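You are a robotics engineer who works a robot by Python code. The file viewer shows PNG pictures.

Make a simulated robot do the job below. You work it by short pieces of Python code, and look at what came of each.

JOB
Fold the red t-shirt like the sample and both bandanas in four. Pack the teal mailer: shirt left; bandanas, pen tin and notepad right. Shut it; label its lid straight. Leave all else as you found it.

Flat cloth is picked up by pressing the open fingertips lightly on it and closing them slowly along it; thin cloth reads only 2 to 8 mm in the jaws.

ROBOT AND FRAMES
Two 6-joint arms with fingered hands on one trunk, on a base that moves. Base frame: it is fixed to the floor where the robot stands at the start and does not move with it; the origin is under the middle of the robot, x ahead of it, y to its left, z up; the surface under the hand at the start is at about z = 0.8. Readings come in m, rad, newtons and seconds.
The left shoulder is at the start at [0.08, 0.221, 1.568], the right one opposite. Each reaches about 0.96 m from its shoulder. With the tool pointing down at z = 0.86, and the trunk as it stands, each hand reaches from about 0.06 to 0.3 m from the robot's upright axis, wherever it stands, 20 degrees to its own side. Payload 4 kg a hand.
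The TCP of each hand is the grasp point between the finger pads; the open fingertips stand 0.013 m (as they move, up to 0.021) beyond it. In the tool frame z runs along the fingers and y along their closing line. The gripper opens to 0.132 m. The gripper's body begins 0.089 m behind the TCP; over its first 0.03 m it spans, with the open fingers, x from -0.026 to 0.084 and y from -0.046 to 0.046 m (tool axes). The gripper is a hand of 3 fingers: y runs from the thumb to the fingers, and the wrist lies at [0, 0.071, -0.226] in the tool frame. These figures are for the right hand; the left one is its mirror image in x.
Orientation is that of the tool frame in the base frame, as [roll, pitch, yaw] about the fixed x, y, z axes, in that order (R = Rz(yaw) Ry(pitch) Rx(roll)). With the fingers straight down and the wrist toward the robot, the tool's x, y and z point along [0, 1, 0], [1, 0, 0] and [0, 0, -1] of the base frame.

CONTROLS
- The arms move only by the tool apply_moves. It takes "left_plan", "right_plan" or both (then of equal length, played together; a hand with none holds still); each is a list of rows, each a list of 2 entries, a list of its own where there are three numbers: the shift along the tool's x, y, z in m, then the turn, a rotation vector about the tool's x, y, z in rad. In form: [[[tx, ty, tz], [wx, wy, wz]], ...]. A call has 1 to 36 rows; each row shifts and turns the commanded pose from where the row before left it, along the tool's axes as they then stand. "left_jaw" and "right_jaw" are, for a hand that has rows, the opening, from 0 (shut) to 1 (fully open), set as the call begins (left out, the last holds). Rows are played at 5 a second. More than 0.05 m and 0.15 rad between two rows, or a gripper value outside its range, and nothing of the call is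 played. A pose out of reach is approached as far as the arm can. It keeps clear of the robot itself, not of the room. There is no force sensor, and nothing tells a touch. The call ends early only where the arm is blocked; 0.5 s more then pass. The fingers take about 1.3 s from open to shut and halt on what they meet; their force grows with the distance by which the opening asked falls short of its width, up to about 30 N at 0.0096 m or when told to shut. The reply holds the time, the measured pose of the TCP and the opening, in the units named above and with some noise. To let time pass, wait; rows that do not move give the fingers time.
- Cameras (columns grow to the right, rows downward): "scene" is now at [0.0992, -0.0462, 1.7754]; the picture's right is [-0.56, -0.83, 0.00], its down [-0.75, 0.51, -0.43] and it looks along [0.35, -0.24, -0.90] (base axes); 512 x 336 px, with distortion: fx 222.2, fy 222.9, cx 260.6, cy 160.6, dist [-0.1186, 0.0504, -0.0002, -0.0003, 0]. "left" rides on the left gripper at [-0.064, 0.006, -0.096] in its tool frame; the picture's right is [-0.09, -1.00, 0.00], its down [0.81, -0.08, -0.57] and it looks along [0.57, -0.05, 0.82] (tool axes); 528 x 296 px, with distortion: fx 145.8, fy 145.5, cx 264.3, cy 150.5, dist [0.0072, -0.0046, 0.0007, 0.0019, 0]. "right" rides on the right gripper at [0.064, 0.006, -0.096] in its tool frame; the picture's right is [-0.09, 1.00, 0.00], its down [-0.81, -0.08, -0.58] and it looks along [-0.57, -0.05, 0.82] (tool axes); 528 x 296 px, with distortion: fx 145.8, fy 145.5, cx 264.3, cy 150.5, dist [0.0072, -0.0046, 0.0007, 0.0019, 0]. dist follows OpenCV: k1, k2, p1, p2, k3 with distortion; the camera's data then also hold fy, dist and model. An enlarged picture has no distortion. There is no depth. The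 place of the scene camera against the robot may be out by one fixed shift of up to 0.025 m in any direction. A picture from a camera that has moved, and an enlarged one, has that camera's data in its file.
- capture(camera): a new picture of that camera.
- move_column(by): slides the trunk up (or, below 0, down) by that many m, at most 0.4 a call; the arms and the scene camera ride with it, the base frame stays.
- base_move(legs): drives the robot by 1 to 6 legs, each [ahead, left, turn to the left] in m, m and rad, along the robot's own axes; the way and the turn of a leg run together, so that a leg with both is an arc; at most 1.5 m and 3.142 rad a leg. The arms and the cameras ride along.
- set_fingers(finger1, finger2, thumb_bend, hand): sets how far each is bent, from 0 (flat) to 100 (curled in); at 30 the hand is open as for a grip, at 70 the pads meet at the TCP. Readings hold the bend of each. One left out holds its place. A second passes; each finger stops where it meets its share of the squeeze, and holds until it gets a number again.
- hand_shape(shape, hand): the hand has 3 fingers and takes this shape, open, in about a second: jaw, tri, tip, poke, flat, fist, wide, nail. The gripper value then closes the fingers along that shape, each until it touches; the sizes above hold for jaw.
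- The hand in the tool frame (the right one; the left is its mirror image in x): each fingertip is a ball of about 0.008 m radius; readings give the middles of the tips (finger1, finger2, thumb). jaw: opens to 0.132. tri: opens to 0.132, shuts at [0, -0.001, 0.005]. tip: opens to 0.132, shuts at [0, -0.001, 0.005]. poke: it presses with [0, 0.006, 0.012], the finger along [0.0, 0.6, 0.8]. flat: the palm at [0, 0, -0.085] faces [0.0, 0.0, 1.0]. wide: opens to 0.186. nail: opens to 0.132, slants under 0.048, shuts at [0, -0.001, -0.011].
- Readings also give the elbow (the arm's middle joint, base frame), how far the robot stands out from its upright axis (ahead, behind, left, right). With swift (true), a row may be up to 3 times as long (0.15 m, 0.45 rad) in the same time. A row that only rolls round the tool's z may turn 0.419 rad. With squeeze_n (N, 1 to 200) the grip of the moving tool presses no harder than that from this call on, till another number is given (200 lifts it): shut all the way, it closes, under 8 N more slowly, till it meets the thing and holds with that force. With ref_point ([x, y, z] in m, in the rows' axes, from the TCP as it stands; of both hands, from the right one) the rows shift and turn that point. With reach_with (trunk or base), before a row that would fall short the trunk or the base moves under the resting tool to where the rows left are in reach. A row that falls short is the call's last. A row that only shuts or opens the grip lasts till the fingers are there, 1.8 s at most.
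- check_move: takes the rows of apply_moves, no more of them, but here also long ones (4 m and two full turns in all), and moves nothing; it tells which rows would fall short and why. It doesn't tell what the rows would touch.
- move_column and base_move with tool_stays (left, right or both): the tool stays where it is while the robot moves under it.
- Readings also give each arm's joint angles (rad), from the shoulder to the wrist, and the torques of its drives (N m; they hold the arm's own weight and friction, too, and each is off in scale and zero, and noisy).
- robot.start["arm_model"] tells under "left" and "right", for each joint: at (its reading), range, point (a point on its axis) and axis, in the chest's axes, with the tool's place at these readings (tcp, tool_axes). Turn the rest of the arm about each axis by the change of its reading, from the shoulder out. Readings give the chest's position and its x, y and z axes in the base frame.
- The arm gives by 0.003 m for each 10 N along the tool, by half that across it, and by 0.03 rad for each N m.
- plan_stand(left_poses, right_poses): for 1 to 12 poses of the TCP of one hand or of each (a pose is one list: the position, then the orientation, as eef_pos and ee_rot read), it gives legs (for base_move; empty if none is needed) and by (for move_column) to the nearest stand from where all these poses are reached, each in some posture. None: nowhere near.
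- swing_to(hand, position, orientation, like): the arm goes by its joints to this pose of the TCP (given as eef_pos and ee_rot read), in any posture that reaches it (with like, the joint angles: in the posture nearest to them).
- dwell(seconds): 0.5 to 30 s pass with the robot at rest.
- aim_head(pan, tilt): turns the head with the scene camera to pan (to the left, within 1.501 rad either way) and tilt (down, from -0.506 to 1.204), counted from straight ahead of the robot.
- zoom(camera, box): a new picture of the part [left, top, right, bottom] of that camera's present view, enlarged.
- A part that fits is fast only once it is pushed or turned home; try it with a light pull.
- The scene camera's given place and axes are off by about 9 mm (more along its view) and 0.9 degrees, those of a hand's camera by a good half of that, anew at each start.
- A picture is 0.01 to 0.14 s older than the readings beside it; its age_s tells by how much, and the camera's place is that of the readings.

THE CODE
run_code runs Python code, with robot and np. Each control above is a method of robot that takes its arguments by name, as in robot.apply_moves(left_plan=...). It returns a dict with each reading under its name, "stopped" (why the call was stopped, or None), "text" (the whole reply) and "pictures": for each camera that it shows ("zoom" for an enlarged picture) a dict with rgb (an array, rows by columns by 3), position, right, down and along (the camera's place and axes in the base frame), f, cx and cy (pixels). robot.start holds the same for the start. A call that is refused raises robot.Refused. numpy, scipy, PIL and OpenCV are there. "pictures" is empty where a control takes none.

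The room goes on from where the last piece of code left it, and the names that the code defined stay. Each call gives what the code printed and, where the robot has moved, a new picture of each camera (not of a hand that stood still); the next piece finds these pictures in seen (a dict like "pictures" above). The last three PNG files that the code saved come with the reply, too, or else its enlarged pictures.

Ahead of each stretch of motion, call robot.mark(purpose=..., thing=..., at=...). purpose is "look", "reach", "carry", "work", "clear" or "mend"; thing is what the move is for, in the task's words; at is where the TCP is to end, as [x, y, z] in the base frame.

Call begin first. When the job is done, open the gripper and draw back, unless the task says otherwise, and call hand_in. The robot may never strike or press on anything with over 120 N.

Request:
begin()

```text
The code runs in /workdir/runs/start0.
t: 0.0
left_eef_pos: [0.6221, -0.0101, 1.0364]
left_ee_rot: [-3.14, -0.001, 1.571]
left_width: 0.1319
left_shape: jaw
left_bend: [30.0, 30.0, 30.0]
left_fingertips: [[-0.0124, 0.0741, 0.0053], [0.0121, 0.0742, 0.0052], [-0.0003, -0.0747, 0.0041]]
left_joint angles: [-0.36, 0.949, 0.0, 0.384, 0.25, -1.986, 0.382]
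left_joint torques: [1.19, 31.98, -0.49, 4.57, 0.25, -0.32, -0.13]
left_elbow: [0.3857, 0.1088, 1.3798]
right_eef_pos: [0.3781, -0.545, 0.9282]
right_ee_rot: [-3.141, 0.0, 1.569]
right_width: 0.132
right_shape: jaw
right_bend: [30.0, 30.0, 30.0]
right_fingertips: [[0.012, 0.0739, 0.0047], [-0.0124, 0.0743, 0.0056], [0.0005, -0.0746, 0.0036]]
right_joint angles: [0.723, 0.305, 0.0, 1.183, -0.485, -2.0, -0.81]
right_joint torques: [-0.54, 14.01, -1.27, 7.46, -0.51, -0.4, -0.01]
right_elbow: [0.1934, -0.3199, 1.2211]
trunk travel left (down, up): [-0.821, 0.019]
robot x, y, heading: [0.0024, -0.0021, 0.002]
stands out: [0.756, 0.29, 0.311, 0.601]
chest position: [0.0045, -0.003, 1.5681]
chest axes: [[1.0, 0.0, -0.003], [0.0, 1.0, 0.0015], [0.003, -0.0015, 1.0]]
head pan, tilt: [-0.599, 1.127]
at 0 s; pictures: scene, right, left
```

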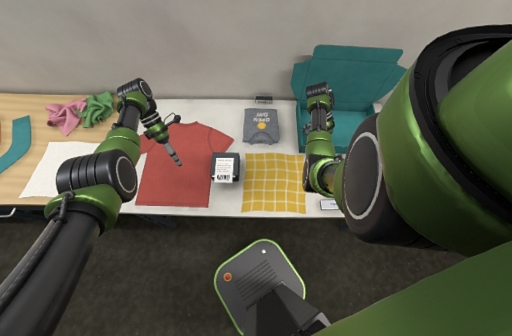

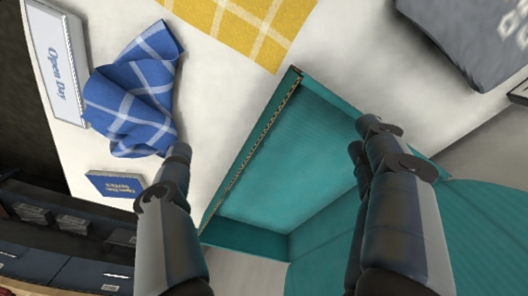

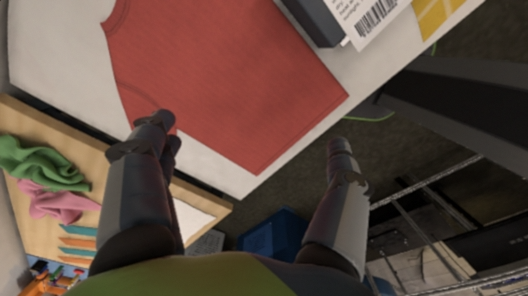

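```python
import numpy as np, json
from PIL import Image
print(robot.start.keys())
for k,v in robot.start.items():
    if k not in ('pictures','text'): print(k, v)
for c,p in robot.start['pictures'].items():
    print(c,{k:(v if k!='rgb' else v.shape) for k,v in p.items()})
z1=robot.zoom(camera='scene',box=[120,90,260,220])
z2=robot.zoom(camera='scene',box=[200,90,340,220])
z3=robot.zoom(camera='scene',box=[280,35,420,220])
```

```text
dict_keys(['stopped', 'text', 't', 'left_eef_pos', 'left_ee_rot', 'left_width', 'left_shape', 'left_bend', 'left_fingertips', 'left_joint angles', 'left_joint torques', 'left_elbow', 'right_eef_pos', 'right_ee_rot', 'right_width', 'right_shape', 'right_bend', 'right_fingertips', 'right_joint angles', 'right_joint torques', 'right_elbow', 'trunk travel left (down, up)', 'robot x, y, heading', 'stands out', 'chest position', 'chest axes', 'head pan, tilt', 'pictures', 'arm_model'])
stopped None
t 0.0
left_eef_pos [0.6221, -0.0101, 1.0364]
left_ee_rot [-3.14, -0.001, 1.571]
left_width 0.1319
left_shape jaw
left_bend [30.0, 30.0, 30.0]
left_fingertips [[-0.0124, 0.0741, 0.0053], [0.0121, 0.0742, 0.0052], [-0.0003, -0.0747, 0.0041]]
left_joint angles [-0.36, 0.949, 0.0, 0.384, 0.25, -1.986, 0.382]
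left_joint torques [1.19, 31.98, -0.49, 4.57, 0.25, -0.32, -0.13]
left_elbow [0.3857, 0.1088, 1.3798]
right_eef_pos [0.3781, -0.545, 0.9282]
right_ee_rot [-3.141, 0.0, 1.569]
right_width 0.132
right_shape jaw
right_bend [30.0, 30.0, 30.0]
right_fingertips [[0.012, 0.0739, 0.0047], [-0.0124, 0.0743, 0.0056], [0.0005, -0.0746, 0.0036]]
right_joint angles [0.723, 0.305, 0.0, 1.183, -0.485, -2.0, -0.81]
right_joint torques [-0.54, 14.01, -1.27, 7.46, -0.51, -0.4, -0.01]
right_elbow [0.1934, -0.3199, 1.2211]
trunk travel left (down, up) [-0.821, 0.019]
robot x, y, heading [0.0024, -0.0021, 0.002]
stands out [0.756, 0.29, 0.311, 0.601]
chest position [0.0045, -0.003, 1.5681]
chest axes [[1.0, 0.0, -0.003], [0.0, 1.0, 0.0015], [0.003, -0.0015, 1.0]]
head pan, tilt [-0.599, 1.127]
arm_model {'left': {'at': [-0.35954, 0.94911, 0.0, 0.38362, 0.24906, -1.98549, 0.3824], 'range': [[-1.8675, 1.8675], [-1.15192, 2.16421], [0.0, 0.0], [0.03491, 2.56563], [-2.86234, 2.86234], [-2.00713, 2.00713], [-3.00197, 3.00197]], 'point': [[0.075, 0.2233, 0.1036], [0.0753, 0.2231, 0.0], [0.1611, 0.1909, -0.0652], [0.3819, 0.1078, -0.1864], [0.4733, 0.0735, -0.2488], [0.685, -0.0061, -0.3028], [0.6403, -0.0062, -0.3567]], 'axis': [[-0.003, 0.0015, 1.0], [-0.3518, -0.9361, 0.0003], [0.0, 0.0, 0.0], [-0.3518, -0.9361, 0.0003], [-0.9104, 0.3423, 0.2326], [-0.2873, -0.9273, 0.24], [0.6393, 0.001, 0.7689]], 'slides': [False, False, False, False, False, False, False], 'tcp': [0.6153, -0.0065, -0.5288], 'tool_axes': [[0.0004, 1.0, -0.0016], [1.0, -0.0004, 0.0045], [0.0045, -0.0016, -1.0]]}, 'right': {'at': [0.72257, 0.30613, 0.0, 1.18264, -0.48555, -1.99997, -0.81071], 'range': [[-1.8675, 1.8675], [-1.15192, 2.16421], [0.0, 0.0], [0.03491, 2.56563], [-2.86234, 2.86234], [-2.00713, 2.00713], [-3.00197, 3.00197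]], 'point': [[0.075, -0.2184, 0.1043], [0.0753, -0.2185, 0.0007], [0.1011, -0.2411, -0.1065], [0.1883, -0.3177, -0.345], [0.2679, -0.3878, -0.3914], [0.4418, -0.5411, -0.4098], [0.3971, -0.5412, -0.4636]], 'axis': [[0.003, -0.0015, -1.0], [-0.6613, -0.7501, -0.0009], [0.0, 0.0, 0.0], [-0.6613, -0.7501, -0.0009], [0.7478, -0.6592, -0.0789], [-0.5576, -0.6881, 0.4644], [-0.6389, -0.0015, -0.7693]], 'slides': [False, False, False, False, False, False, False], 'tcp': [0.3722, -0.5416, -0.6357], 'tool_axes': [[0.0001, 1.0, -0.002], [1.0, -0.0001, 0.005], [0.005, -0.002, -1.0]]}}
scene {'position': array([ 0.0992, -0.0462,  1.7754]), 'right': array([-5.639e-01, -8.258e-01,  5.000e-04]), 'down': array([-0.7474,  0.5101, -0.4256]), 'along': array([ 0.3512, -0.2404, -0.9049]), 'f': 222.2, 'cx': 260.6, 'cy': 160.6, 'fy': 222.9, 'dist': array([-0.1186,  0.0504, -0.0002, -0.0003,  0.    ]), 'model': 'radial', 'age_s': 0.11, 'rgb': (336, 512, 3)}
right {'position': array([ 0.3844, -0.4818,  1.0258]), 'right': array([ 0.9957, -0.0933, -0.0014]), 'down': array([-0.0756, -0.8151,  0.5744]), 'along': array([-0.0547, -0.5719, -0.8186]), 'f': 145.8, 'cx': 264.3, 'cy': 150.5, 'fy': 145.5, 'dist': array([ 0.0072, -0.0046,  0.0007,  0.0019,  0.    ]), 'model': 'radial', 'age_s': 0.118, 'rgb': (296, 528, 3)}
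left {'position': array([ 0.6292, -0.0734,  1.1329]), 'right': array([-0.9957, -0.0923,  0.001 ]), 'down': array([-0.075 ,  0.8151,  0.5745]), 'along': array([-0.0538,  0.5719, -0.8185]), 'f': 145.8, 'cx': 264.3, 'cy': 150.5, 'fy': 145.5, 'dist': array([ 0.0072, -0.0046,  0.0007,  0.0019,  0.    ]), 'model': 'radial', 'age_s': 0.094, 'rgb': (296, 528, 3)}
at 0 s; pictures: 002_zoom.png, 003_zoom.png, 004_zoom.png
```

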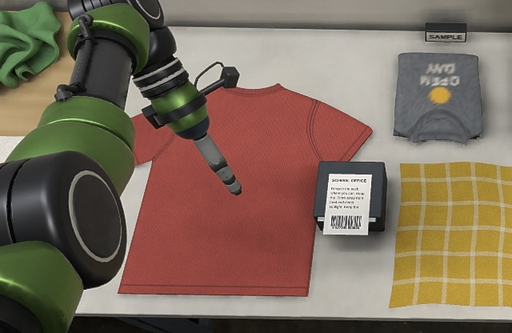

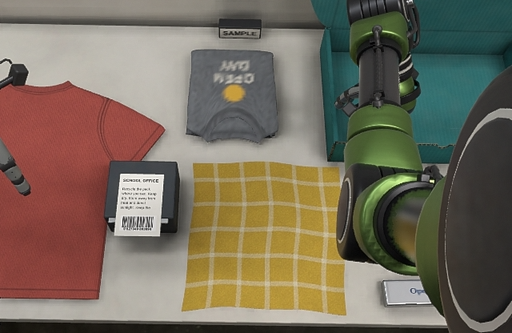

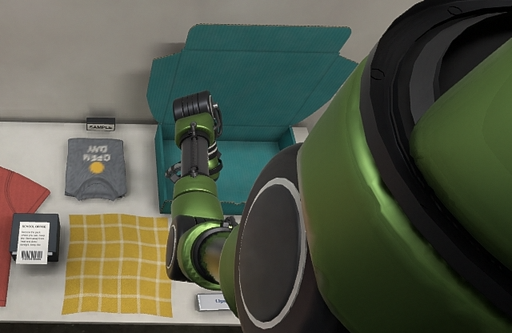

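```python
import cv2
from scipy.spatial.transform import Rotation as Rot
def K_of(p):
    return np.array([[p['f'],0,p['cx']],[0,p.get('fy',p['f']),p['cy']],[0,0,1.]])
def dist_of(p):
    d=p.get('dist',None)
    return np.zeros(5) if d is None else np.array(d,float)
def Rcam(p):
    R=np.array([p['right'],p['down'],p['along']],float)
    u,s,vt=np.linalg.svd(R); return u@vt
def proj(p,P):
    P=np.atleast_2d(np.array(P,float))
    c=(P-np.array(p['position']))@Rcam(p).T
    z=np.where(c[:,2]>1e-4,c[:,2],np.nan)
    x=c[:,0]/z;y=c[:,1]/z
    k1,k2,p1,p2,k3=dist_of(p)
    r2=x*x+y*y
    f=1+k1*r2+k2*r2*r2+k3*r2**3
    xd=x*f+2*p1*x*y+p2*(r2+2*x*x); yd=y*f+p1*(r2+2*y*y)+2*p2*x*y
    u=p['f']*xd+p['cx']; v=p.get('fy',p['f'])*yd+p['cy']
    bad=r2>5.5
    u[bad]=np.nan; v[bad]=np.nan
    return np.stack([u,v],1)
def ray(p,uv):
    uv=np.array(uv,float).reshape(-1,1,2)
    n=cv2.undistortPointsIter(uv,K_of(p),dist_of(p),None,None,(3,100,1e-9)).reshape(-1,2)
    d=np.c_[n,np.ones(len(n))]@Rcam(p)
    return d/np.linalg.norm(d,axis=1,keepdims=True)
def hit(p,uv,z=0.8):
    d=ray(p,uv); o=np.array(p['position'])
    t=(z-o[2])/d[:,2]
    return o+d*t[:,None]
def tri(obs):
    A=np.zeros((3,3));b=np.zeros(3)
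    for p,uv in obs:
        d=ray(p,uv)[0];M=np.eye(3)-np.outer(d,d);A+=M;b+=M@np.array(p['position'])
    X=np.linalg.solve(A,b)
    return X,[np.round(proj(p,X)[0]-np.array(uv),1) for p,uv in obs]
p=robot.start['pictures']['scene']
print(hit(p,[[135,215],[340,216],[180,99],[290,99]]))
z1=robot.zoom(camera='scene',box=[230,90,295,150])
z2=robot.zoom(camera='scene',box=[200,140,260,200])
z3=robot.zoom(camera='right',box=[0,0,264,220])
print(z3['pictures']['zoom'].keys())
```

```text
[[ 0.57379665  0.31518418  0.8       ]
 [ 0.05608738 -0.44342883  0.8       ]
 [ 1.05876866 -0.14326853  0.8       ]
 [ 0.70059558 -0.65855012  0.8       ]]
dict_keys(['position', 'right', 'down', 'along', 'f', 'cx', 'cy', 'age_s', 'rgb'])
at 0 s; pictures: 005_zoom.png, 006_zoom.png, 007_zoom.png
```

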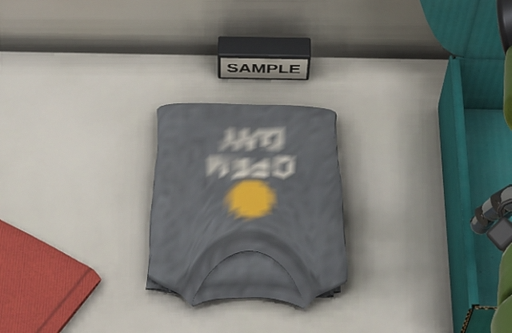

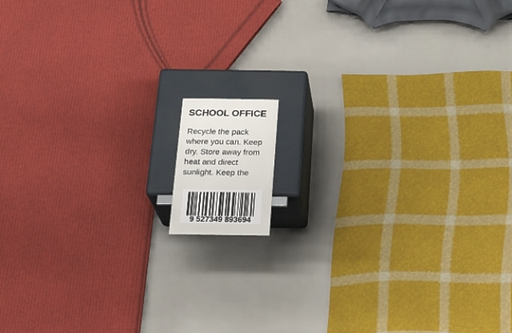

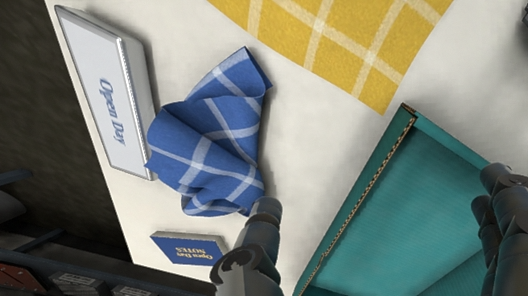

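```python
TH=-0.599
Fv=np.array([np.cos(TH),np.sin(TH),0]);Lv=np.array([-np.sin(TH),np.cos(TH),0]);Zv=np.array([0,0,1.])
RT=np.array([Fv,Lv,Zv]).T  # table->base
def B(P): return np.array(P,float)@RT.T
def T(P): return np.array(P,float)@RT
def hitT(p,uv,z=0.8): return T(hit(p,uv,z))
def ortho(p,x0,x1,y0,y1,z=0.8,res=0.001,grid=0.05,name=None):
    # picture: up = +X(table forward), left=+Y
    xs=np.arange(x1,x0,-res);ys=np.arange(y1,y0,-res)
    X,Y=np.meshgrid(xs,ys,indexing='ij')
    P=B(np.stack([X.ravel(),Y.ravel(),np.full(X.size,z)],1))
    uv=np.nan_to_num(proj(p,P),nan=-10).astype(np.float32)
    im=cv2.remap(np.ascontiguousarray(p['rgb']),uv[:,0].reshape(X.shape),uv[:,1].reshape(X.shape),cv2.INTER_CUBIC)
    raw=im.copy()
    if grid:
        ov=im.copy()
        for gx in np.arange(np.ceil(x0/grid)*grid,x1,grid):
            r=int(round((x1-gx)/res));cv2.line(ov,(0,r),(im.shape[1],r),(0,255,255),1)
        for gy in np.arange(np.ceil(y0/grid)*grid,y1,grid):
            c=int(round((y1-gy)/res));cv2.line(ov,(c,0),(c,im.shape[0]),(0,255,255),1)
        im=cv2.addWeighted(im,0.78,ov,0.22,0)
        for gx in np.arange(np.ceil(x0/grid)*grid,x1,grid):
            r=int(round((x1-gx)/res));cv2.putText(im,'%.2f'%gx,(2,r-2),0,0.38,(255,255,0),1)
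        for gy in np.arange(np.ceil(y0/grid)*grid,y1,grid):
            c=int(round((y1-gy)/res));cv2.putText(im,'%.2f'%gy,(c-14,11),0,0.36,(255,255,0),1)
    if name: Image.fromarray(im).save(name)
    return raw
ortho(p,0.2,1.1,-0.9,1.0,res=0.0015,grid=0.1,name='o1.png')
ortho(robot.start['pictures']['right'],0.2,1.1,-0.9,0.2,res=0.0012,grid=0.1,name='o2.png')
ortho(robot.start['pictures']['left'],0.2,1.1,-0.1,1.0,res=0.0012,grid=0.1,name='o3.png')
print(T(robot.start['left_eef_pos']),T(robot.start['right_eef_pos']))
```

```text
[0.51948684 0.34240888 1.0364    ] [ 0.61955292 -0.23693626  0.9282    ]
at 0 s; pictures: o1.png, o2.png, o3.png
```

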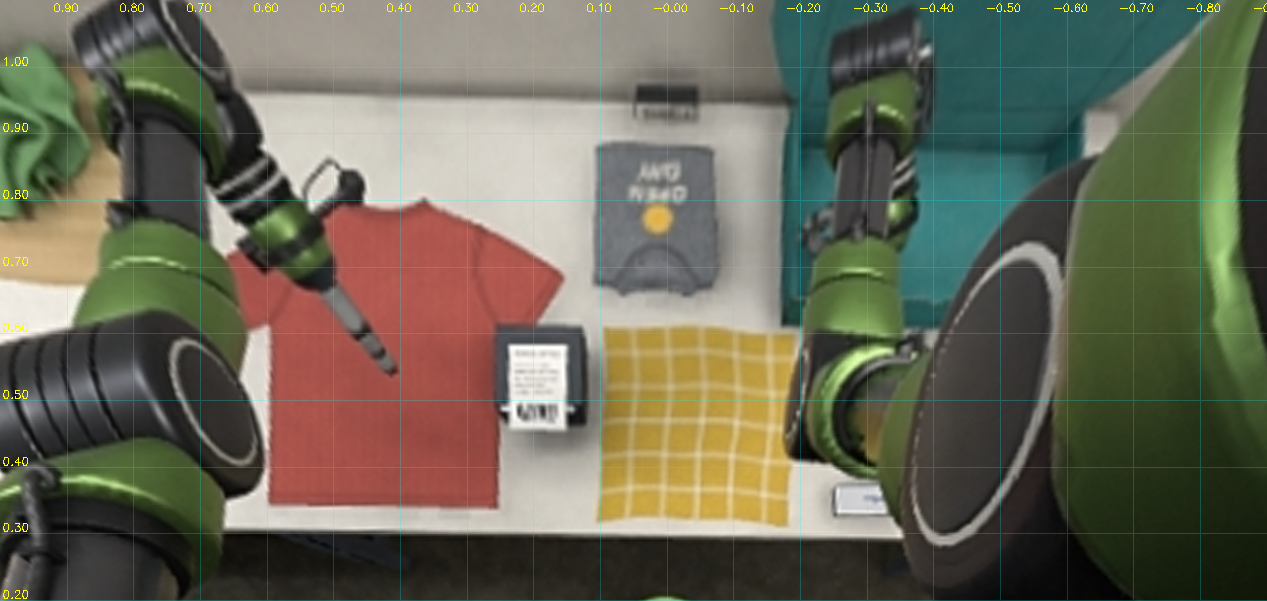

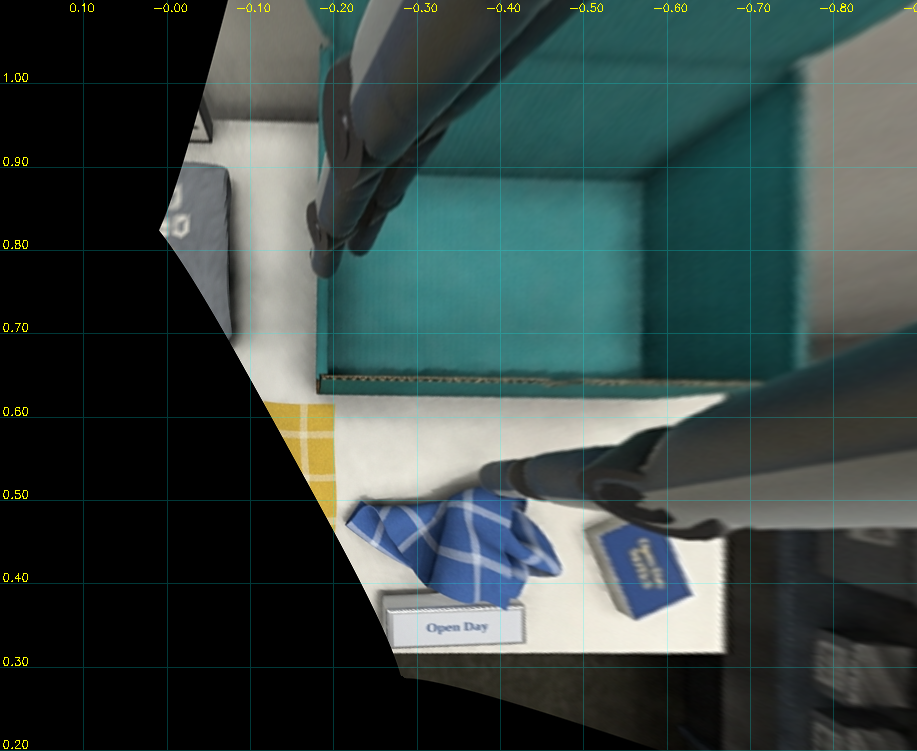

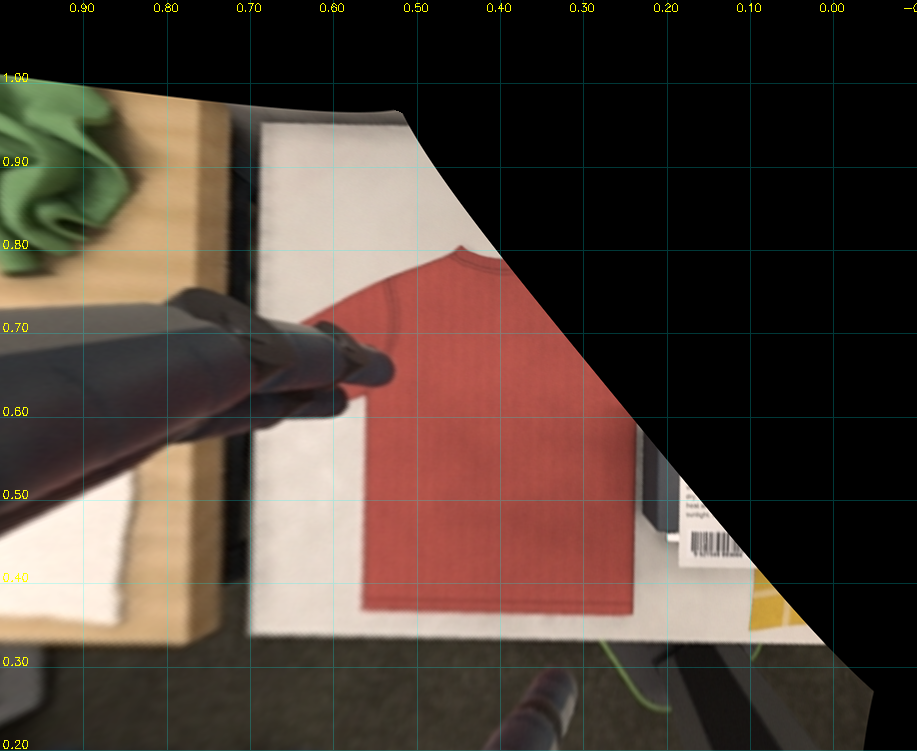

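```python
AM=robot.start['arm_model']
IDX=[0,1,3,4,5,6]
def rotm(a,t):
    a=np.array(a,float);a=a/np.linalg.norm(a)
    Kx=np.array([[0,-a[2],a[1]],[a[2],0,-a[0]],[-a[1],a[0],0]])
    return np.eye(3)+np.sin(t)*Kx+(1-np.cos(t))*Kx@Kx
def orth(R):
    u,s,vt=np.linalg.svd(np.array(R,float));return u@vt
def fk(h,q,full=False):
    m=AM[h];R=np.eye(3);t=np.zeros(3);pts=[];axs=[]
    for i in IDX:
        pt=np.array(m['point'][i]);ax=np.array(m['axis'][i]);ax=ax/np.linalg.norm(ax)
        pts.append(R@pt+t);axs.append(R@ax)
        Ri=rotm(ax,q[i]-m['at'][i]);ti=pt-Ri@pt
        t=R@ti+t;R=R@Ri
    P=R@np.array(m['tcp'])+t;Rt=R@orth(np.array(m['tool_axes']).T)
    return (P,Rt,np.array(pts),np.array(axs)) if full else (P,Rt)
def ik(h,P,R,q0,it=60,clip=True):
    q=np.array(q0,float);rg=np.array(AM[h]['range'])
    for k in range(it):
        p_,R_,pts,axs=fk(h,q,True)
        e=np.r_[P-p_,0.3*Rot.from_matrix(R@R_.T).as_rotvec()]
        if np.linalg.norm(e)<1e-5:break
        J=np.vstack([np.cross(axs,p_-pts).T,0.3*axs.T])
        dq=J.T@np.linalg.solve(J@J.T+1e-4*np.eye(6),e)
        n=np.abs(dq).max()
        if n>0.3:dq*=0.3/n
        q[IDX]+=dq
        if clip:q=np.clip(q,rg[:,0],rg[:,1])
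    return q,np.linalg.norm(e)
def ik_all(h,P,R):
    sols=[];rs=np.random.RandomState(0);rg=np.array(AM[h]['range'])
    for k in range(14):
        q0=rs.uniform(rg[:,0],rg[:,1]);q0[0]=0;q0[1]=0.5;q0[3]=1.0
        q,e=ik(h,P,R,q0,40)
        if e<1e-3 and not any(np.abs(q-s).max()<0.05 for s in sols):sols.append(q)
    return sols
def margin(h,q):
    rg=np.array(AM[h]['range']);return np.minimum(q-rg[:,0],rg[:,1]-q)[IDX].min()
def Rdown(phi,lean=(0,0)):
    # tool z down; tool y has azimuth phi (rad, from +X to +Y); lean=(lx,ly): fingers point that many rad toward +X,+Y
    y=np.array([np.cos(phi),np.sin(phi),0]);z=np.array([0,0,-1.]);x=np.cross(y,z)
    R=np.array([x,y,z]).T
    l=np.array([lean[0],lean[1],0.]);n=np.linalg.norm(l)
    if n>1e-9:R=rotm(np.cross(z,l/n),n)@R
    return R
for h in('left','right'):
    print(h,fk(h,robot.start[h+'_joint angles'])[0])
np.set_printoptions(precision=3,suppress=True,linewidth=170)
for cz in (1.5,1.35):
  for phi in (180,-135,-90,-45,0,90,135):
    for x,y in ((0.35,0.15),(0.7,0.15),(0.35,-0.1),(0.7,-0.1)):
        s=ik_all('left',np.array([x,y,0.815-cz]),Rdown(np.radians(phi)))
        print(cz,phi,x,y,[np.round(q[IDX],2).tolist() for q in s])
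for z in (0.15,0.25,0.35):print(z,hit(p,[[262,240],[215,280],[304,285],[240,252]],z))
```

```text
left [ 0.61508238 -0.0069761  -0.52871024]
right [ 0.37167802 -0.54128367 -0.63611392]
1.5 180 0.35 0.15 [[-0.34, -0.41, 1.79, 2.82, 0.75, 0.51], [-0.34, -0.41, 1.79, -0.33, -0.75, -2.63]]
1.5 180 0.7 0.15 []
1.5 180 0.35 -0.1 [[-1.01, 0.03, 1.4, 2.49, 1.11, 1.21], [-1.01, 0.03, 1.4, -0.65, -1.11, -1.93]]
1.5 180 0.7 -0.1 []
1.5 -135 0.35 0.15 [[-0.5, -0.31, 1.72, 2.44, 1.27, 1.45], [-0.5, -0.31, 1.72, -0.7, -1.27, -1.69]]
1.5 -135 0.7 0.15 []
1.5 -135 0.35 -0.1 [[-1.03, 0.18, 1.21, 2.47, 1.59, 1.87], [-1.03, 0.18, 1.21, -0.67, -1.59, -1.27]]
1.5 -135 0.7 -0.1 []
1.5 -90 0.35 0.15 [[-0.48, -0.17, 1.6, 2.52, 1.77, 2.03], [-0.48, -0.17, 1.6, -0.62, -1.77, -1.11]]
1.5 -90 0.7 0.15 []
1.5 -90 0.35 -0.1 [[-0.96, 0.32, 1.01, 2.74, 1.91, 2.51], [-0.96, 0.32, 1.01, -0.4, -1.91, -0.63]]
1.5 -90 0.7 -0.1 []
1.5 -45 0.35 0.15 []
1.5 -45 0.7 0.15 []
1.5 -45 0.35 -0.1 [[-0.86, 0.38, 0.93, 0.05, -2.01, 0.07]]
1.5 -45 0.7 -0.1 []
1.5 0 0.35 0.15 []
1.5 0 0.7 0.15 []
1.5 0 0.35 -0.1 [[-0.75, 0.3, 1.05, 0.48, -1.86, 0.77], [-0.75, 0.3, 1.05, -2.66, 1.86, -2.37]]
1.5 0 0.7 -0.1 []
1.5 90 0.35 0.15 [[-0.01, -0.26, 1.68, -2.44, 1.46, -1.66], [-0.01, -0.26, 1.68, 0.7, -1.46, 1.48]]
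1.5 90 0.7 0.15 []
1.5 90 0.35 -0.1 [[-0.74, 0.0, 1.43, -2.55, 1.0, -1.04], [-0.74, 0.0, 1.43, 0.6, -1.0, 2.1]]
1.5 90 0.7 -0.1 []
1.5 135 0.35 0.15 [[-0.1, -0.38, 1.78, -2.6, 0.9, -0.92], [-0.1, -0.38, 1.78, 0.55, -0.9, 2.22]]
1.5 135 0.7 0.15 []
1.5 135 0.35 -0.1 [[-0.88, -0.05, 1.49, -0.09, -0.74, -3.0]]
1.5 135 0.7 -0.1 []
1.35 180 0.35 0.15 [[-0.34, -0.44, 2.25, -0.24, -1.16, -2.78]]
1.35 180 0.7 0.15 [[-0.13, 0.5, 1.18, -0.1, -0.99, -2.99]]
1.35 180 0.35 -0.1 [[-1.01, 0.01, 1.85, 2.56, 1.47, 0.95], [-1.01, 0.01, 1.85, -0.58, -1.47, -2.19]]
1.35 180 0.7 -0.1 [[-0.53, 0.87, 0.53, 2.68, 0.82, 0.74], [-0.53, 0.87, 0.53, -0.46, -0.82, -2.4]]
1.35 -135 0.35 0.15 [[-0.5, -0.33, 2.17, 2.48, 1.61, 1.18], [-0.5, -0.33, 2.17, -0.67, -1.61, -1.97]]
1.35 -135 0.7 0.15 [[-0.21, 0.6, 1.01, 2.54, 1.25, 1.08], [-0.21, 0.6, 1.01, -0.61, -1.25, -2.06]]
1.35 -135 0.35 -0.1 [[-1.03, 0.15, 1.69, 2.41, 1.93, 1.58], [-1.03, 0.15, 1.69, -0.73, -1.93, -1.56]]
1.35 -135 0.7 -0.1 []
1.35 -90 0.35 0.15 []
1.35 -90 0.7 0.15 [[-0.23, 0.87, 0.53, 2.46, 1.58, 1.85], [-0.23, 0.86, 0.53, -0.68, -1.58, -1.29]]
1.35 -90 0.35 -0.1 []
1.35 -90 0.7 -0.1 []
1.35 -45 0.35 0.15 []
1.35 -45 0.7 0.15 []
1.35 -45 0.35 -0.1 []
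1.35 -45 0.7 -0.1 []
1.35 0 0.35 0.15 []
1.35 0 0.7 0.15 []
1.35 0 0.35 -0.1 []
1.35 0 0.7 -0.1 []
1.35 90 0.35 0.15 [[-0.01, -0.27, 2.13, -2.42, 1.79, -1.37], [-0.01, -0.27, 2.13, 0.72, -1.79, 1.77]]
1.35 90 0.7 0.15 [[-0.0, 0.76, 0.73, -2.44, 1.51, -1.62], [-0.0, 0.76, 0.73, 0.7, -1.51, 1.52]]
1.35 90 0.35 -0.1 [[-0.74, -0.01, 1.88, -2.64, 1.38, -0.8], [-0.74, -0.01, 1.88, 0.5, -1.38, 2.35]]
1.35 90 0.7 -0.1 []
1.35 135 0.35 0.15 [[-0.1, -0.41, 2.24, -2.7, 1.28, -0.69], [-0.1, -0.41, 2.24, 0.44, -1.28, 2.45]]
1.35 135 0.7 0.15 [[-0.04, 0.56, 1.09, -2.64, 1.15, -0.84], [-0.04, 0.56, 1.09, 0.5, -1.15, 2.3]]
1.35 135 0.35 -0.1 []
1.35 135 0.7 -0.1 [[-0.44, 0.83, 0.6, -2.83, 0.79, -0.49], [-0.44, 0.83, 0.6, 0.31, -0.79, 2.65]]
0.15 [[ 0.218 -0.14   0.15 ]
 [ 0.179  0.265  0.15 ]
 [-0.179 -0.205  0.15 ]
 [ 0.237  0.031  0.15 ]]
0.25 [[ 0.211 -0.134  0.25 ]
 [ 0.174  0.246  0.25 ]
 [-0.162 -0.195  0.25 ]
 [ 0.228  0.026  0.25 ]]
0.35 [[ 0.203 -0.129  0.35 ]
 [ 0.169  0.227  0.35 ]
 [-0.145 -0.185  0.35 ]
 [ 0.22   0.021  0.35 ]]
at 0 s; pictures: none, as the robot has not moved
```

```python
from scipy.spatial.transform import Slerp
from scipy.interpolate import CubicSpline, PchipInterpolator
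S=dict(robot.start)   # last readings
LOG=[]
def meas(h,r=None):
    r=r or S
    return T(r[h+'_eef_pos']), RT.T@Rot.from_euler('xyz',r[h+'_ee_rot']).as_matrix()
CMD={h:meas(h) for h in('left','right')}
def upd(r):
    global S
    S=dict(r);LOG.append(S);return r
def sync():
    for h in CMD:CMD[h]=meas(h)
def rows_of(h,poses,start=None):
    P0,R0=start or CMD[h];rows=[]
    for P,R in poses:
        t=R0.T@(np.array(P)-P0);w=Rot.from_matrix(R0.T@R).as_rotvec()
        rows.append([t.tolist(),w.tolist()]);P0,R0=np.array(P,float),R
    return rows
def dense(start,wps,m=60):
    Ps=np.array([start[0]]+[np.array(w[0],float) for w in wps]);Rs=Rot.from_matrix([start[1]]+[w[1] for w in wps])
    d=[max(np.linalg.norm(Ps[i+1]-Ps[i]),(Rs[i].inv()*Rs[i+1]).magnitude()/3,1e-4) for i in range(len(wps))]
    s=np.r_[0,np.cumsum(d)]
    return PchipInterpolator(s,Ps),Slerp(s,Rs),s[-1]
def path(h,wps,n=None,v=0.04,start=None,ease=True):
    f,sl,L=dense(start or CMD[h],wps)
    def mk(n):
        u=np.arange(1,n+1)/n
        if ease and n>3:
            w=np.minimum(1,np.minimum(np.arange(1,n+1),np.arange(n,0,-1))/2.2);u=np.cumsum(w)/w.sum()
        ss=np.clip(u*L,0,L);return [(f(x),sl(x).as_matrix()) for x in ss]
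    if n:return mk(n)
    n=1
    while True:
        ps=mk(n);rw=np.array(rows_of(h,ps,start))
        if np.linalg.norm(rw[:,0],axis=1).max()<=v+1e-9 and np.linalg.norm(rw[:,1],axis=1).max()<=min(0.145,v*3.6):return ps
        n+=1
def both(wl,wr,v=0.04):
    n=max(len(path('left',wl,v=v)),len(path('right',wr,v=v)))
    return path('left',wl,n),path('right',wr,n)
def chest(r=None):
    r=r or S
    return T(r['chest position']),RT.T@orth(np.array(r['chest axes']).T)
def sim(h,poses,ch=None,q0=None,show=True):
    C,Rc=ch or chest();q=np.array(q0 if q0 is not None else S[h+'_joint angles']);out=[];worst=0;mm=9
    for P,R in poses:
        q,e=ik(h,Rc.T@(np.array(P)-C),Rc.T@R,q);out.append(q.copy());worst=max(worst,e);mm=min(mm,margin(h,q))
    if show:print(h,'n',len(poses),'err %.4f'%worst,'margin %.2f'%mm,'q_end',q[IDX])
    return np.array(out)
def status():
    for h in('left','right'):
        P,R=meas(h)
        print(h,'P',np.round(P,4).tolist(),'dP(mm)',np.round((P-CMD[h][0])*1000,1),'dR',np.round(Rot.from_matrix(R@CMD[h][1].T).as_rotvec(),3),'w',S[h+'_width'],'q',np.array(S[h+'_joint angles'])[IDX])
    print('t',S['t'],'stopped',S['stopped'],'chest',chest()[0])
def check(L=None,R=None):
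    a={}
    if L is not None:a['left_plan']=rows_of('left',L)
    if R is not None:a['right_plan']=rows_of('right',R)
    print(robot.check_move(**a)['text'])
def go(L=None,R=None,lj=None,rj=None,quiet=False,**kw):
    a=dict(kw)
    if L is not None:a['left_plan']=rows_of('left',L)
    if R is not None:a['right_plan']=rows_of('right',R)
    if lj is not None:a['left_jaw']=lj
    if rj is not None:a['right_jaw']=rj
    r=upd(robot.apply_moves(**a))
    if L is not None:CMD['left']=(np.array(L[-1][0],float),L[-1][1])
    if R is not None:CMD['right']=(np.array(R[-1][0],float),R[-1][1])
    if r['stopped']:print('STOPPED',r['text'][:600])
    if not quiet:status()
    return r
def mark(purpose,thing,at):robot.mark(purpose=purpose,thing=thing,at=B(at).tolist())
D=np.radians
# ready pose, given in the robot's present axes (= base axes)
wl=[(T([0.42,0.33,1.17]),RT.T@Rdown(D(100)))]
wr=[(T([0.37,-0.52,1.0]),RT.T@Rdown(D(-30))),(T([0.42,-0.33,1.17]),RT.T@Rdown(D(-100)))]
for wl0 in ([(T([0.56,0.08,1.05]),RT.T@Rdown(D(45)))],):
    pl,pr=both(wl0+wl,wr,v=0.045)
    print(sim('left',pl)[:,IDX]);print(sim('right',pr)[:,IDX])
check(pl,pr)
```

```text
left n 17 err 0.1117 margin 0.00 q_end [ 0.518  0.153  2.146  0.956 -2.007  1.895]
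[[-0.352  0.958  0.363  0.276 -1.966  0.424]
 [-0.334  0.848  0.581  0.344 -2.007  0.546]
 [-0.312  0.762  0.748  0.413 -2.007  0.673]
 [-0.286  0.686  0.892  0.477 -2.007  0.796]
 [-0.257  0.616  1.021  0.535 -2.007  0.913]
 [-0.226  0.55   1.141  0.587 -2.007  1.026]
 [-0.192  0.487  1.252  0.631 -2.007  1.132]
 [-0.156  0.426  1.357  0.669 -2.007  1.231]
 [-0.114  0.367  1.464  0.702 -2.007  1.327]
 [-0.063  0.311  1.573  0.731 -2.007  1.417]
 [-0.002  0.259  1.682  0.759 -2.007  1.503]
 [ 0.068  0.213  1.788  0.785 -2.007  1.584]
 [ 0.15   0.176  1.888  0.814 -2.007  1.659]
 [ 0.245  0.151  1.979  0.846 -2.007  1.73 ]
 [ 0.353  0.14   2.06   0.886 -2.007  1.799]
 [ 0.461  0.145  2.121  0.93  -2.007  1.862]
 [ 0.518  0.153  2.146  0.956 -2.007  1.895]]
right n 17 err 0.2832 margin 0.00 q_end [ 0.514  0.152  2.148  0.955 -2.007  1.897]
[[ 0.725  0.317  1.18  -0.464 -2.007 -0.767]
 [ 0.734  0.311  1.232 -0.425 -2.007 -0.695]
 [ 0.74   0.304  1.296 -0.375 -2.007 -0.606]
 [ 0.744  0.297  1.367 -0.317 -2.007 -0.505]
 [ 0.749  0.289  1.445 -0.25  -2.007 -0.389]
 [ 0.754  0.28   1.533 -0.169 -2.007 -0.256]
 [ 0.759  0.27   1.628 -0.065 -2.007 -0.095]
 [ 0.769  0.26   1.724  0.071 -2.007  0.101]
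 [ 0.784  0.252  1.806  0.24  -2.007  0.333]
 [ 0.795  0.246  1.858  0.427 -2.007  0.588]
 [ 0.79   0.238  1.891  0.601 -2.007  0.842]
 [ 0.765  0.227  1.922  0.744 -2.007  1.081]
 [ 0.724  0.21   1.963  0.85  -2.007  1.299]
 [ 0.671  0.191  2.014  0.92  -2.007  1.495]
 [ 0.61   0.172  2.07   0.955 -2.007  1.674]
 [ 0.548  0.158  2.122  0.961 -2.007  1.824]
 [ 0.514  0.152  2.148  0.955 -2.007  1.897]]
left hand would fall short: row 2, 3, 4, 5, 6, 7, 8, 9, 10, 11, 12, 14, 17 (row 2: joint 5 at its end (1 is at the shoulder); short by 0.009 m and 0.087 rad; no clear posture reaches the last pose from here; it does with the base 0.0 m ahead and 0.2 to the left; it does with the tool turned by [0.436, -0.297, 0.0] rad about the base axes; with reach_with the robot looks for a place from which the rows are in reach)
right hand would fall short: row 1, 2, 3, 4, 5, 6, 7, 8, 9, 10, 11, 12, 13, 14, 15, 16, 17 (row 1: joint 5 at its end (1 is at the shoulder); short by 0.005 m and 0.035 rad; no clear posture reaches the last pose from here; it does with the base -0.141 m ahead and -0.141 to the left; it does with the tool turned by [-0.087, -0.524, 0.0] rad about the base axes; with reach_with the robot looks for a place from which the rows are in reach)
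left fingertips at the last pose, as now bent (base frame): [[0.415, 0.407, 1.165], [0.392, 0.403, 1.165], [0.429, 0.259, 1.167]]
right fingertips at the last pose, as now bent (base frame): [[0.417, -0.403, 1.167], [0.394, -0.399, 1.167], [0.431, -0.255, 1.168]]
at 0 s; pictures: scene
```

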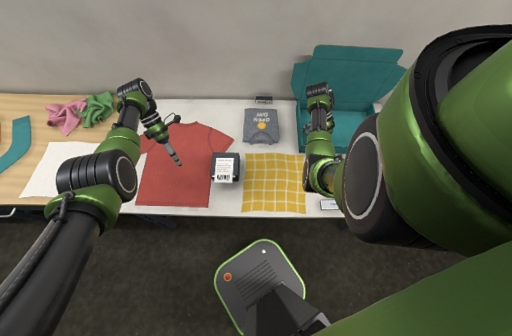

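```python
def ikA(h,P,R,phi=None):
    # wrist family A (q6<0), chest frame
    sg=1 if h=='left' else -1
    az=np.arctan2(P[1]-sg*0.22,P[0]-0.075)
    ph=np.arctan2(R[1,1],R[0,1]);rel=(ph-az+np.pi)%(2*np.pi)-np.pi
    q0=np.array([sg*az,0.3,0,1.4,sg*0.6*np.sin(rel),-1.4,sg*rel*0.9])
    return ik(h,np.array(P,float),R,q0,80)
for cz in (1.45,1.40):
  for phi in (90,120,150):
    for z in (0.815,0.92):
        s=''
        for y in (0.3,0.1,-0.15):
            s+=' | '
            for x in (0.28,0.35,0.45,0.55,0.62,0.68,0.74):
                q,e=ikA('left',[x,y,z-cz],Rdown(D(phi)))
                s+=('%5.2f'%margin('left',q)) if e<1e-3 else '  -- '
        print(cz,phi,z,s)
def jpath(h,qs,v=0.045,n=None,ch=None):
    C,Rc=ch or chest();qs=np.array([S[h+'_joint angles']]+list(qs))
    f=PchipInterpolator(np.linspace(0,1,len(qs)),qs);wps=[]
    for u in np.linspace(0,1,25)[1:]:
        P,R=fk(h,f(u));wps.append((C+Rc@P,Rc@R))
    return wps
for h,sg in(('left',1),('right',-1)):
    q,e=ikA(h,[0.44,sg*0.36,1.12-1.568],Rdown(D(sg*115),(0.35,0)));print(h,q,e)
```

```text
1.45 90 0.815  |  0.06 0.12 0.20 0.31 0.46  --   --  |  0.60 0.56 0.52 0.55 0.64  --   --  |  0.57 0.73 0.91 0.71  --   --   -- 
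1.45 90 0.92  |   --   --   --  0.07 0.18 0.32  --  |  0.29 0.32 0.28 0.32 0.38 0.49  --  |  0.44 0.58 0.65 0.69 0.73  --   -- 
1.45 120 0.815  |  0.36 0.43 0.51 0.61 0.71 0.44  --  |  0.55 0.66 0.85 0.86 0.93 0.61  --  |   --  0.03 0.26 0.48  --   --   -- 
1.45 120 0.92  |  0.13 0.20 0.28 0.37 0.46 0.57 0.48 |  0.23 0.36 0.59 0.61 0.66 0.74 0.64 |   --   --  0.18 0.34 0.46 0.39  -- 
1.45 150 0.815  |  0.55 0.65 0.85 0.79 0.80 0.77  --  |   --  0.04 0.18 0.27 0.33 0.41  --  |  0.63 0.46 0.26 0.10 0.03  --   -- 
1.45 150 0.92  |  0.24 0.35 0.56 0.63 0.63 0.65 0.71 |   --  0.00 0.11 0.18 0.23 0.28 0.34 |  0.49 0.35 0.18 0.04  --   --   -- 
1.4 90 0.815  |   --  0.00 0.08 0.19 0.31 0.34  --  |  0.44 0.44 0.40 0.44 0.51 0.60  --  |  0.51 0.65 0.78 0.83 0.32  --   -- 
1.4 90 0.92  |   --   --   --   --  0.07 0.20  --  |  0.16 0.20 0.17 0.21 0.28 0.37 0.47 |  0.39 0.51 0.53 0.58 0.67  --   -- 
1.4 120 0.815  |  0.25 0.32 0.40 0.49 0.58 0.71  --  |  0.39 0.51 0.73 0.74 0.80 0.89  --  |   --  0.01 0.22 0.40 0.56  --   -- 
1.4 120 0.92  |  0.01 0.08 0.17 0.26 0.35 0.45 0.61 |  0.10 0.24 0.46 0.49 0.55 0.63 0.76 |   --   --  0.15 0.30 0.40 0.53  -- 
1.4 150 0.815  |  0.40 0.50 0.70 0.71 0.71 0.74 0.51 |   --  0.02 0.15 0.22 0.27 0.33 0.44 |  0.56 0.40 0.21 0.07  --   --   -- 
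1.4 150 0.92  |  0.11 0.22 0.45 0.53 0.57 0.59 0.63 |   --   --  0.09 0.15 0.20 0.24 0.29 |  0.43 0.30 0.15 0.03  --   --   -- 
left [ 0.662 -0.077  0.     2.146  0.932 -1.83   1.596] 1.0579344022144896e-07
right [ 0.671 -0.071  0.     2.136  0.937 -1.835  1.59 ] 9.684702299084936e-08
at 0 s; pictures: none, as the robot has not moved
```

```python
ql,_=ikA('left',[0.44,0.36,1.14-1.568],Rdown(D(115),(0.35,0)))
qr,_=ikA('right',[0.44,-0.36,1.14-1.568],Rdown(D(-115),(0.35,0)))
pl,pr=both(jpath('left',[ql]),jpath('right',[qr]),v=0.045)
sim('left',pl);sim('right',pr)
print(np.array([p_[0] for p_ in pr]))
r=robot.check_move(left_plan=rows_of('left',pl),right_plan=rows_of('right',pr));print(r['text'])
if 'fall short' not in r['text'] or 'no row' in r['text']:
    mark('reach','red t-shirt',pl[-1][0])
    go(pl,pr,lj=0.3,rj=0.3)
```

```text
left n 18 err 0.0000 margin 0.03 q_end [ 0.662 -0.054  2.185  0.946 -1.867  1.649]
right n 18 err 0.0000 margin 0.01 q_end [ 0.671 -0.048  2.176  0.951 -1.871  1.643]
[[ 0.623 -0.234  0.931]
 [ 0.633 -0.227  0.936]
 [ 0.644 -0.22   0.943]
 [ 0.654 -0.212  0.951]
 [ 0.662 -0.205  0.96 ]
 [ 0.668 -0.197  0.971]
 [ 0.672 -0.19   0.982]
 [ 0.674 -0.181  0.995]
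 [ 0.674 -0.173  1.007]
 [ 0.671 -0.163  1.02 ]
 [ 0.666 -0.152  1.034]
 [ 0.658 -0.14   1.048]
 [ 0.648 -0.126  1.063]
 [ 0.635 -0.111  1.078]
 [ 0.619 -0.094  1.094]
 [ 0.601 -0.076  1.112]
 [ 0.581 -0.058  1.129]
 [ 0.57  -0.049  1.138]]
every row is in reach
left fingertips at the last pose, as now bent (base frame): [[0.422, 0.432, 1.128], [0.402, 0.422, 1.121], [0.471, 0.292, 1.147]]
right fingertips at the last pose, as now bent (base frame): [[0.424, -0.432, 1.128], [0.403, -0.422, 1.121], [0.472, -0.292, 1.147]]
left P [0.162, 0.5453, 1.1401] dP(mm) [-2.4 -0.   0.8] dR [-0.    -0.002 -0.002] w 0.0392 q [ 0.675 -0.058  2.196  0.956 -1.88   1.646]
right P [0.5675, -0.0503, 1.1401] dP(mm) [-2.8 -0.9  1.9] dR [-0.001  0.002  0.002] w 0.0388 q [ 0.675 -0.056  2.192  0.956 -1.881  1.648]
t 4.8 stopped None chest [0.002 0.    1.569]
at 5 s; pictures: scene, right, left
```

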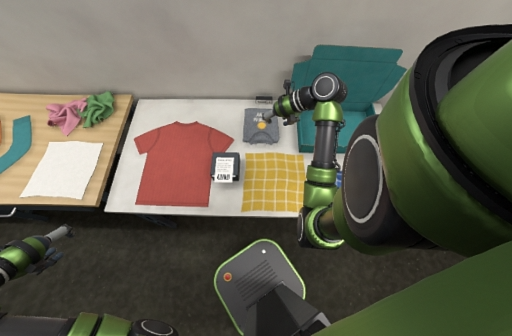

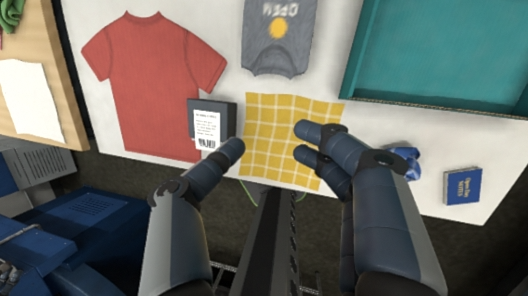

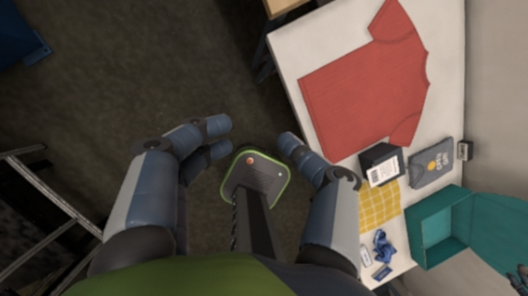

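```python
VIEWS={}
def snap(cam,name,box=None,nx=3,ny=3):
    W,H=(512,336) if cam=='scene' else (528,296)
    l,t,r_,b=box or (0,0,W,H);tiles=[]
    for i in range(nx):
        for j in range(ny):
            w=(r_-l)/nx;hh=(b-t)/ny
            bx=[max(0,l+i*w-2),max(0,t+j*hh-2),min(W,l+(i+1)*w+2),min(H,t+(j+1)*hh+2)]
            tiles.append(robot.zoom(camera=cam,box=[int(round(x)) for x in bx])['pictures']['zoom'])
    c=robot.capture(camera=cam)
    VIEWS[name]=dict(cam=cam,tiles=tiles,full=c['pictures'][cam],S=dict(S))
    return VIEWS[name]
v=snap('scene','s0',(96,40,384,230),3,3)
print(v['tiles'][0]['rgb'].shape,{k:x for k,x in v['tiles'][0].items() if k!='rgb'})
snap('right','r0',(60,0,528,240),4,3);snap('left','l0',(250,0,500,296),2,4)
ortho(seen['left'],-1.0,0.8,-0.6,1.4,z=0,res=0.003,grid=0.2,name='o1.png')
ortho(seen['right'],-1.0,0.8,-0.6,1.4,z=0,res=0.003,grid=0.2,name='o2.png')
print(S['t'])
```

```text
(333, 512, 3) {'position': array([ 0.096, -0.044,  1.776]), 'right': array([-0.564, -0.826,  0.001]), 'down': array([-0.747,  0.509, -0.427]), 'along': array([ 0.353, -0.242, -0.904]), 'f': 990.1, 'cx': 804.7, 'cy': 583.8, 'age_s': 0.103}
4.8
at 5 s; pictures: o1.png, o2.png
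```

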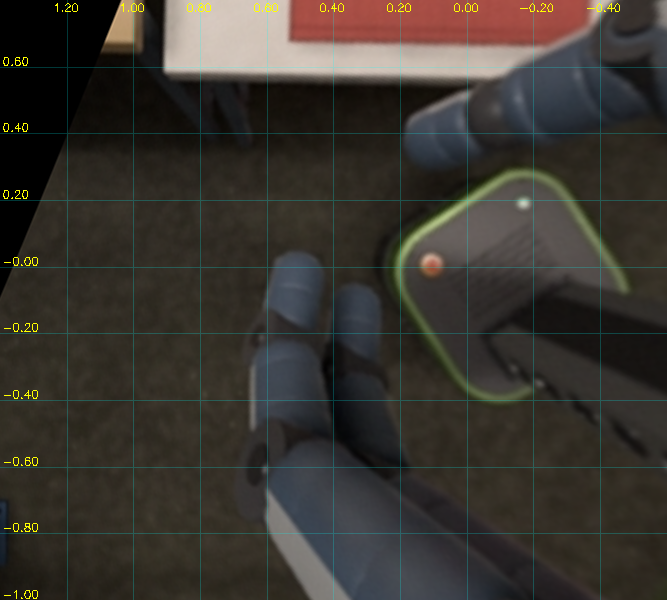

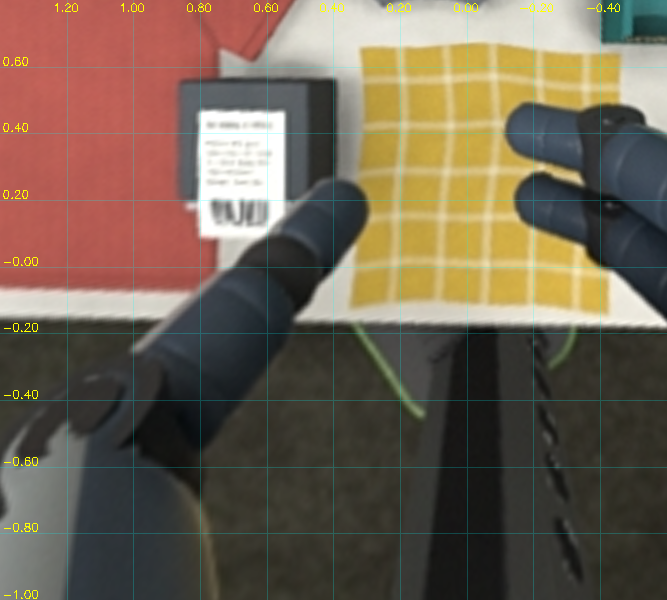

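```python
print(np.array([t['position'] for t in VIEWS['s0']['tiles']]).std(0),np.array([t['position'] for t in VIEWS['r0']['tiles']]).std(0))
def baseT():
    x,y,hd=S['robot x, y, heading'];p_=T([x,y,0]);return p_[0],p_[1],hd-TH
def leg_to(X,Y,hd=0):
    x,y,h0=baseT();th=hd-h0
    d=np.array([[np.cos(h0),np.sin(h0)],[-np.sin(h0),np.cos(h0)]])@np.array([X-x,Y-y])
    if abs(th)>1e-4:
        V=np.array([[np.sin(th),-(1-np.cos(th))],[1-np.cos(th),np.sin(th)]])/th;d=np.linalg.solve(V,d)
    return [float(d[0]),float(d[1]),float(th)]
lg=leg_to(0.06,0.41);print(lg)
mark('reach','red t-shirt',[0.5,0.77,1.0])
upd(robot.base_move(legs=[lg]));print(baseT(),S['stopped'])
upd(robot.move_column(by=-0.14))
upd(robot.aim_head(pan=0.0,tilt=1.05))
sync();status()
```

```text
[0. 0. 0.] [0. 0. 0.]
[0.1784322936550139, 0.3808751479600575, -0.601]
(np.float64(0.05790051660916783), np.float64(0.4123324267825555), 0.0020000000000000018) None
left P [0.4954, 0.7708, 1.0013] dP(mm) [0. 0. 0.] dR [0. 0. 0.] w 0.0392 q [ 0.677 -0.058  2.197  0.956 -1.883  1.648]
right P [0.4952, 0.0504, 1.0019] dP(mm) [0. 0. 0.] dR [0. 0. 0.] w 0.0388 q [ 0.677 -0.056  2.196  0.956 -1.885  1.649]
t 11.8 stopped None chest [0.059 0.409 1.428]
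at 12 s; pictures: scene, right, left
```

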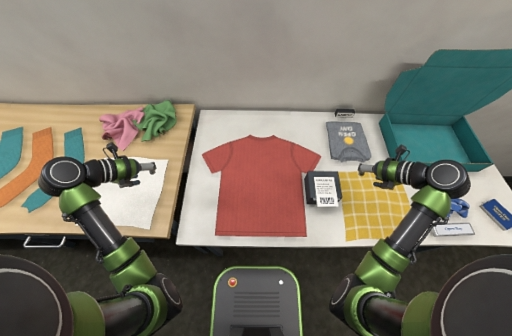

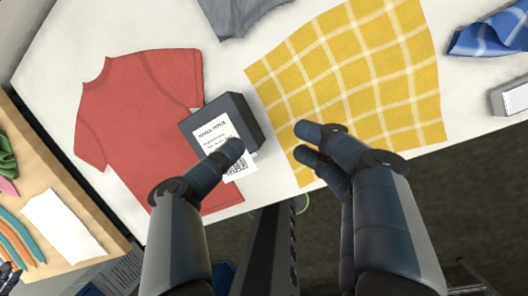

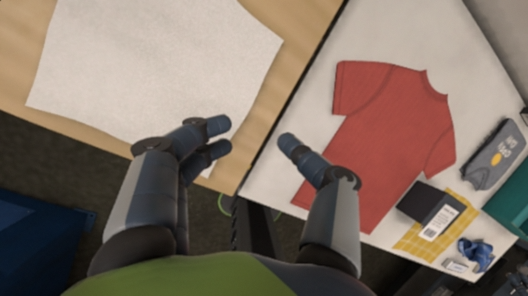

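```python
snap('scene','s1',(96,40,512,260),5,4)
snap('right','r1',(0,0,528,240),4,3);snap('left','l1',(264,0,528,296),3,4)
def orthoV(v,x0,x1,y0,y1,z=0.8,res=0.001,grid=0.05,name=None,fix=None):
    fx=fix or (lambda p:p)
    xs=x1-np.arange(int(round((x1-x0)/res)))*res;ys=y1-np.arange(int(round((y1-y0)/res)))*res
    X,Y=np.meshgrid(xs,ys,indexing='ij')
    P=B(np.stack([X.ravel(),Y.ravel(),np.full(X.size,z)],1))
    im=None
    for p in ([v['full']] if v.get('full') is not None else [])+v['tiles']:
        p=fx(p);uv=np.nan_to_num(proj(p,P),nan=-10).astype(np.float32)
        U,V=uv[:,0].reshape(X.shape),uv[:,1].reshape(X.shape)
        o=cv2.remap(np.ascontiguousarray(p['rgb']),U,V,cv2.INTER_LINEAR)
        H,W=p['rgb'].shape[:2];m=(U>1)&(U<W-2)&(V>1)&(V<H-2)
        if im is None:im=o
        else:im[m]=o[m]
    raw=im.copy()
    if grid:im=drawgrid(im,x0,x1,y0,y1,res,grid)
    if name:Image.fromarray(im).save(name)
    return raw if name or not grid else im
def drawgrid(im,x0,x1,y0,y1,res,grid):
    ov=im.copy()
    gxs=np.arange(np.ceil(x0/grid-1e-6)*grid,x1,grid);gys=np.arange(np.ceil(y0/grid-1e-6)*grid,y1,grid)
    for gx in gxs:r=int(round((x1-gx)/res));cv2.line(ov,(0,r),(im.shape[1],r),(0,255,255),1)
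    for gy in gys:c=int(round((y1-gy)/res));cv2.line(ov,(c,0),(c,im.shape[0]),(0,255,255),1)
    im=cv2.addWeighted(im,0.75,ov,0.25,0)
    for gx in gxs:r=int(round((x1-gx)/res));cv2.putText(im,'%.2f'%gx,(2,r-2),0,0.38,(255,0,255),1)
    for gy in gys:c=int(round((y1-gy)/res));cv2.putText(im,'%.2f'%gy,(c-14,11),0,0.36,(255,0,255),1)
    return im
a=orthoV(VIEWS['s1'],0.25,1.05,-0.75,0.8,res=0.001,grid=0.1,name='o1.png')
a=orthoV(VIEWS['r0'],0.25,1.05,-0.75,0.8,res=0.001,grid=0.1,name='o2.png')
a=orthoV(VIEWS['l1'],0.25,1.05,-0.75,0.8,res=0.001,grid=0.1,name='o3.png')
```

```text
at 12 s; pictures: o1.png, o2.png, o3.png
```

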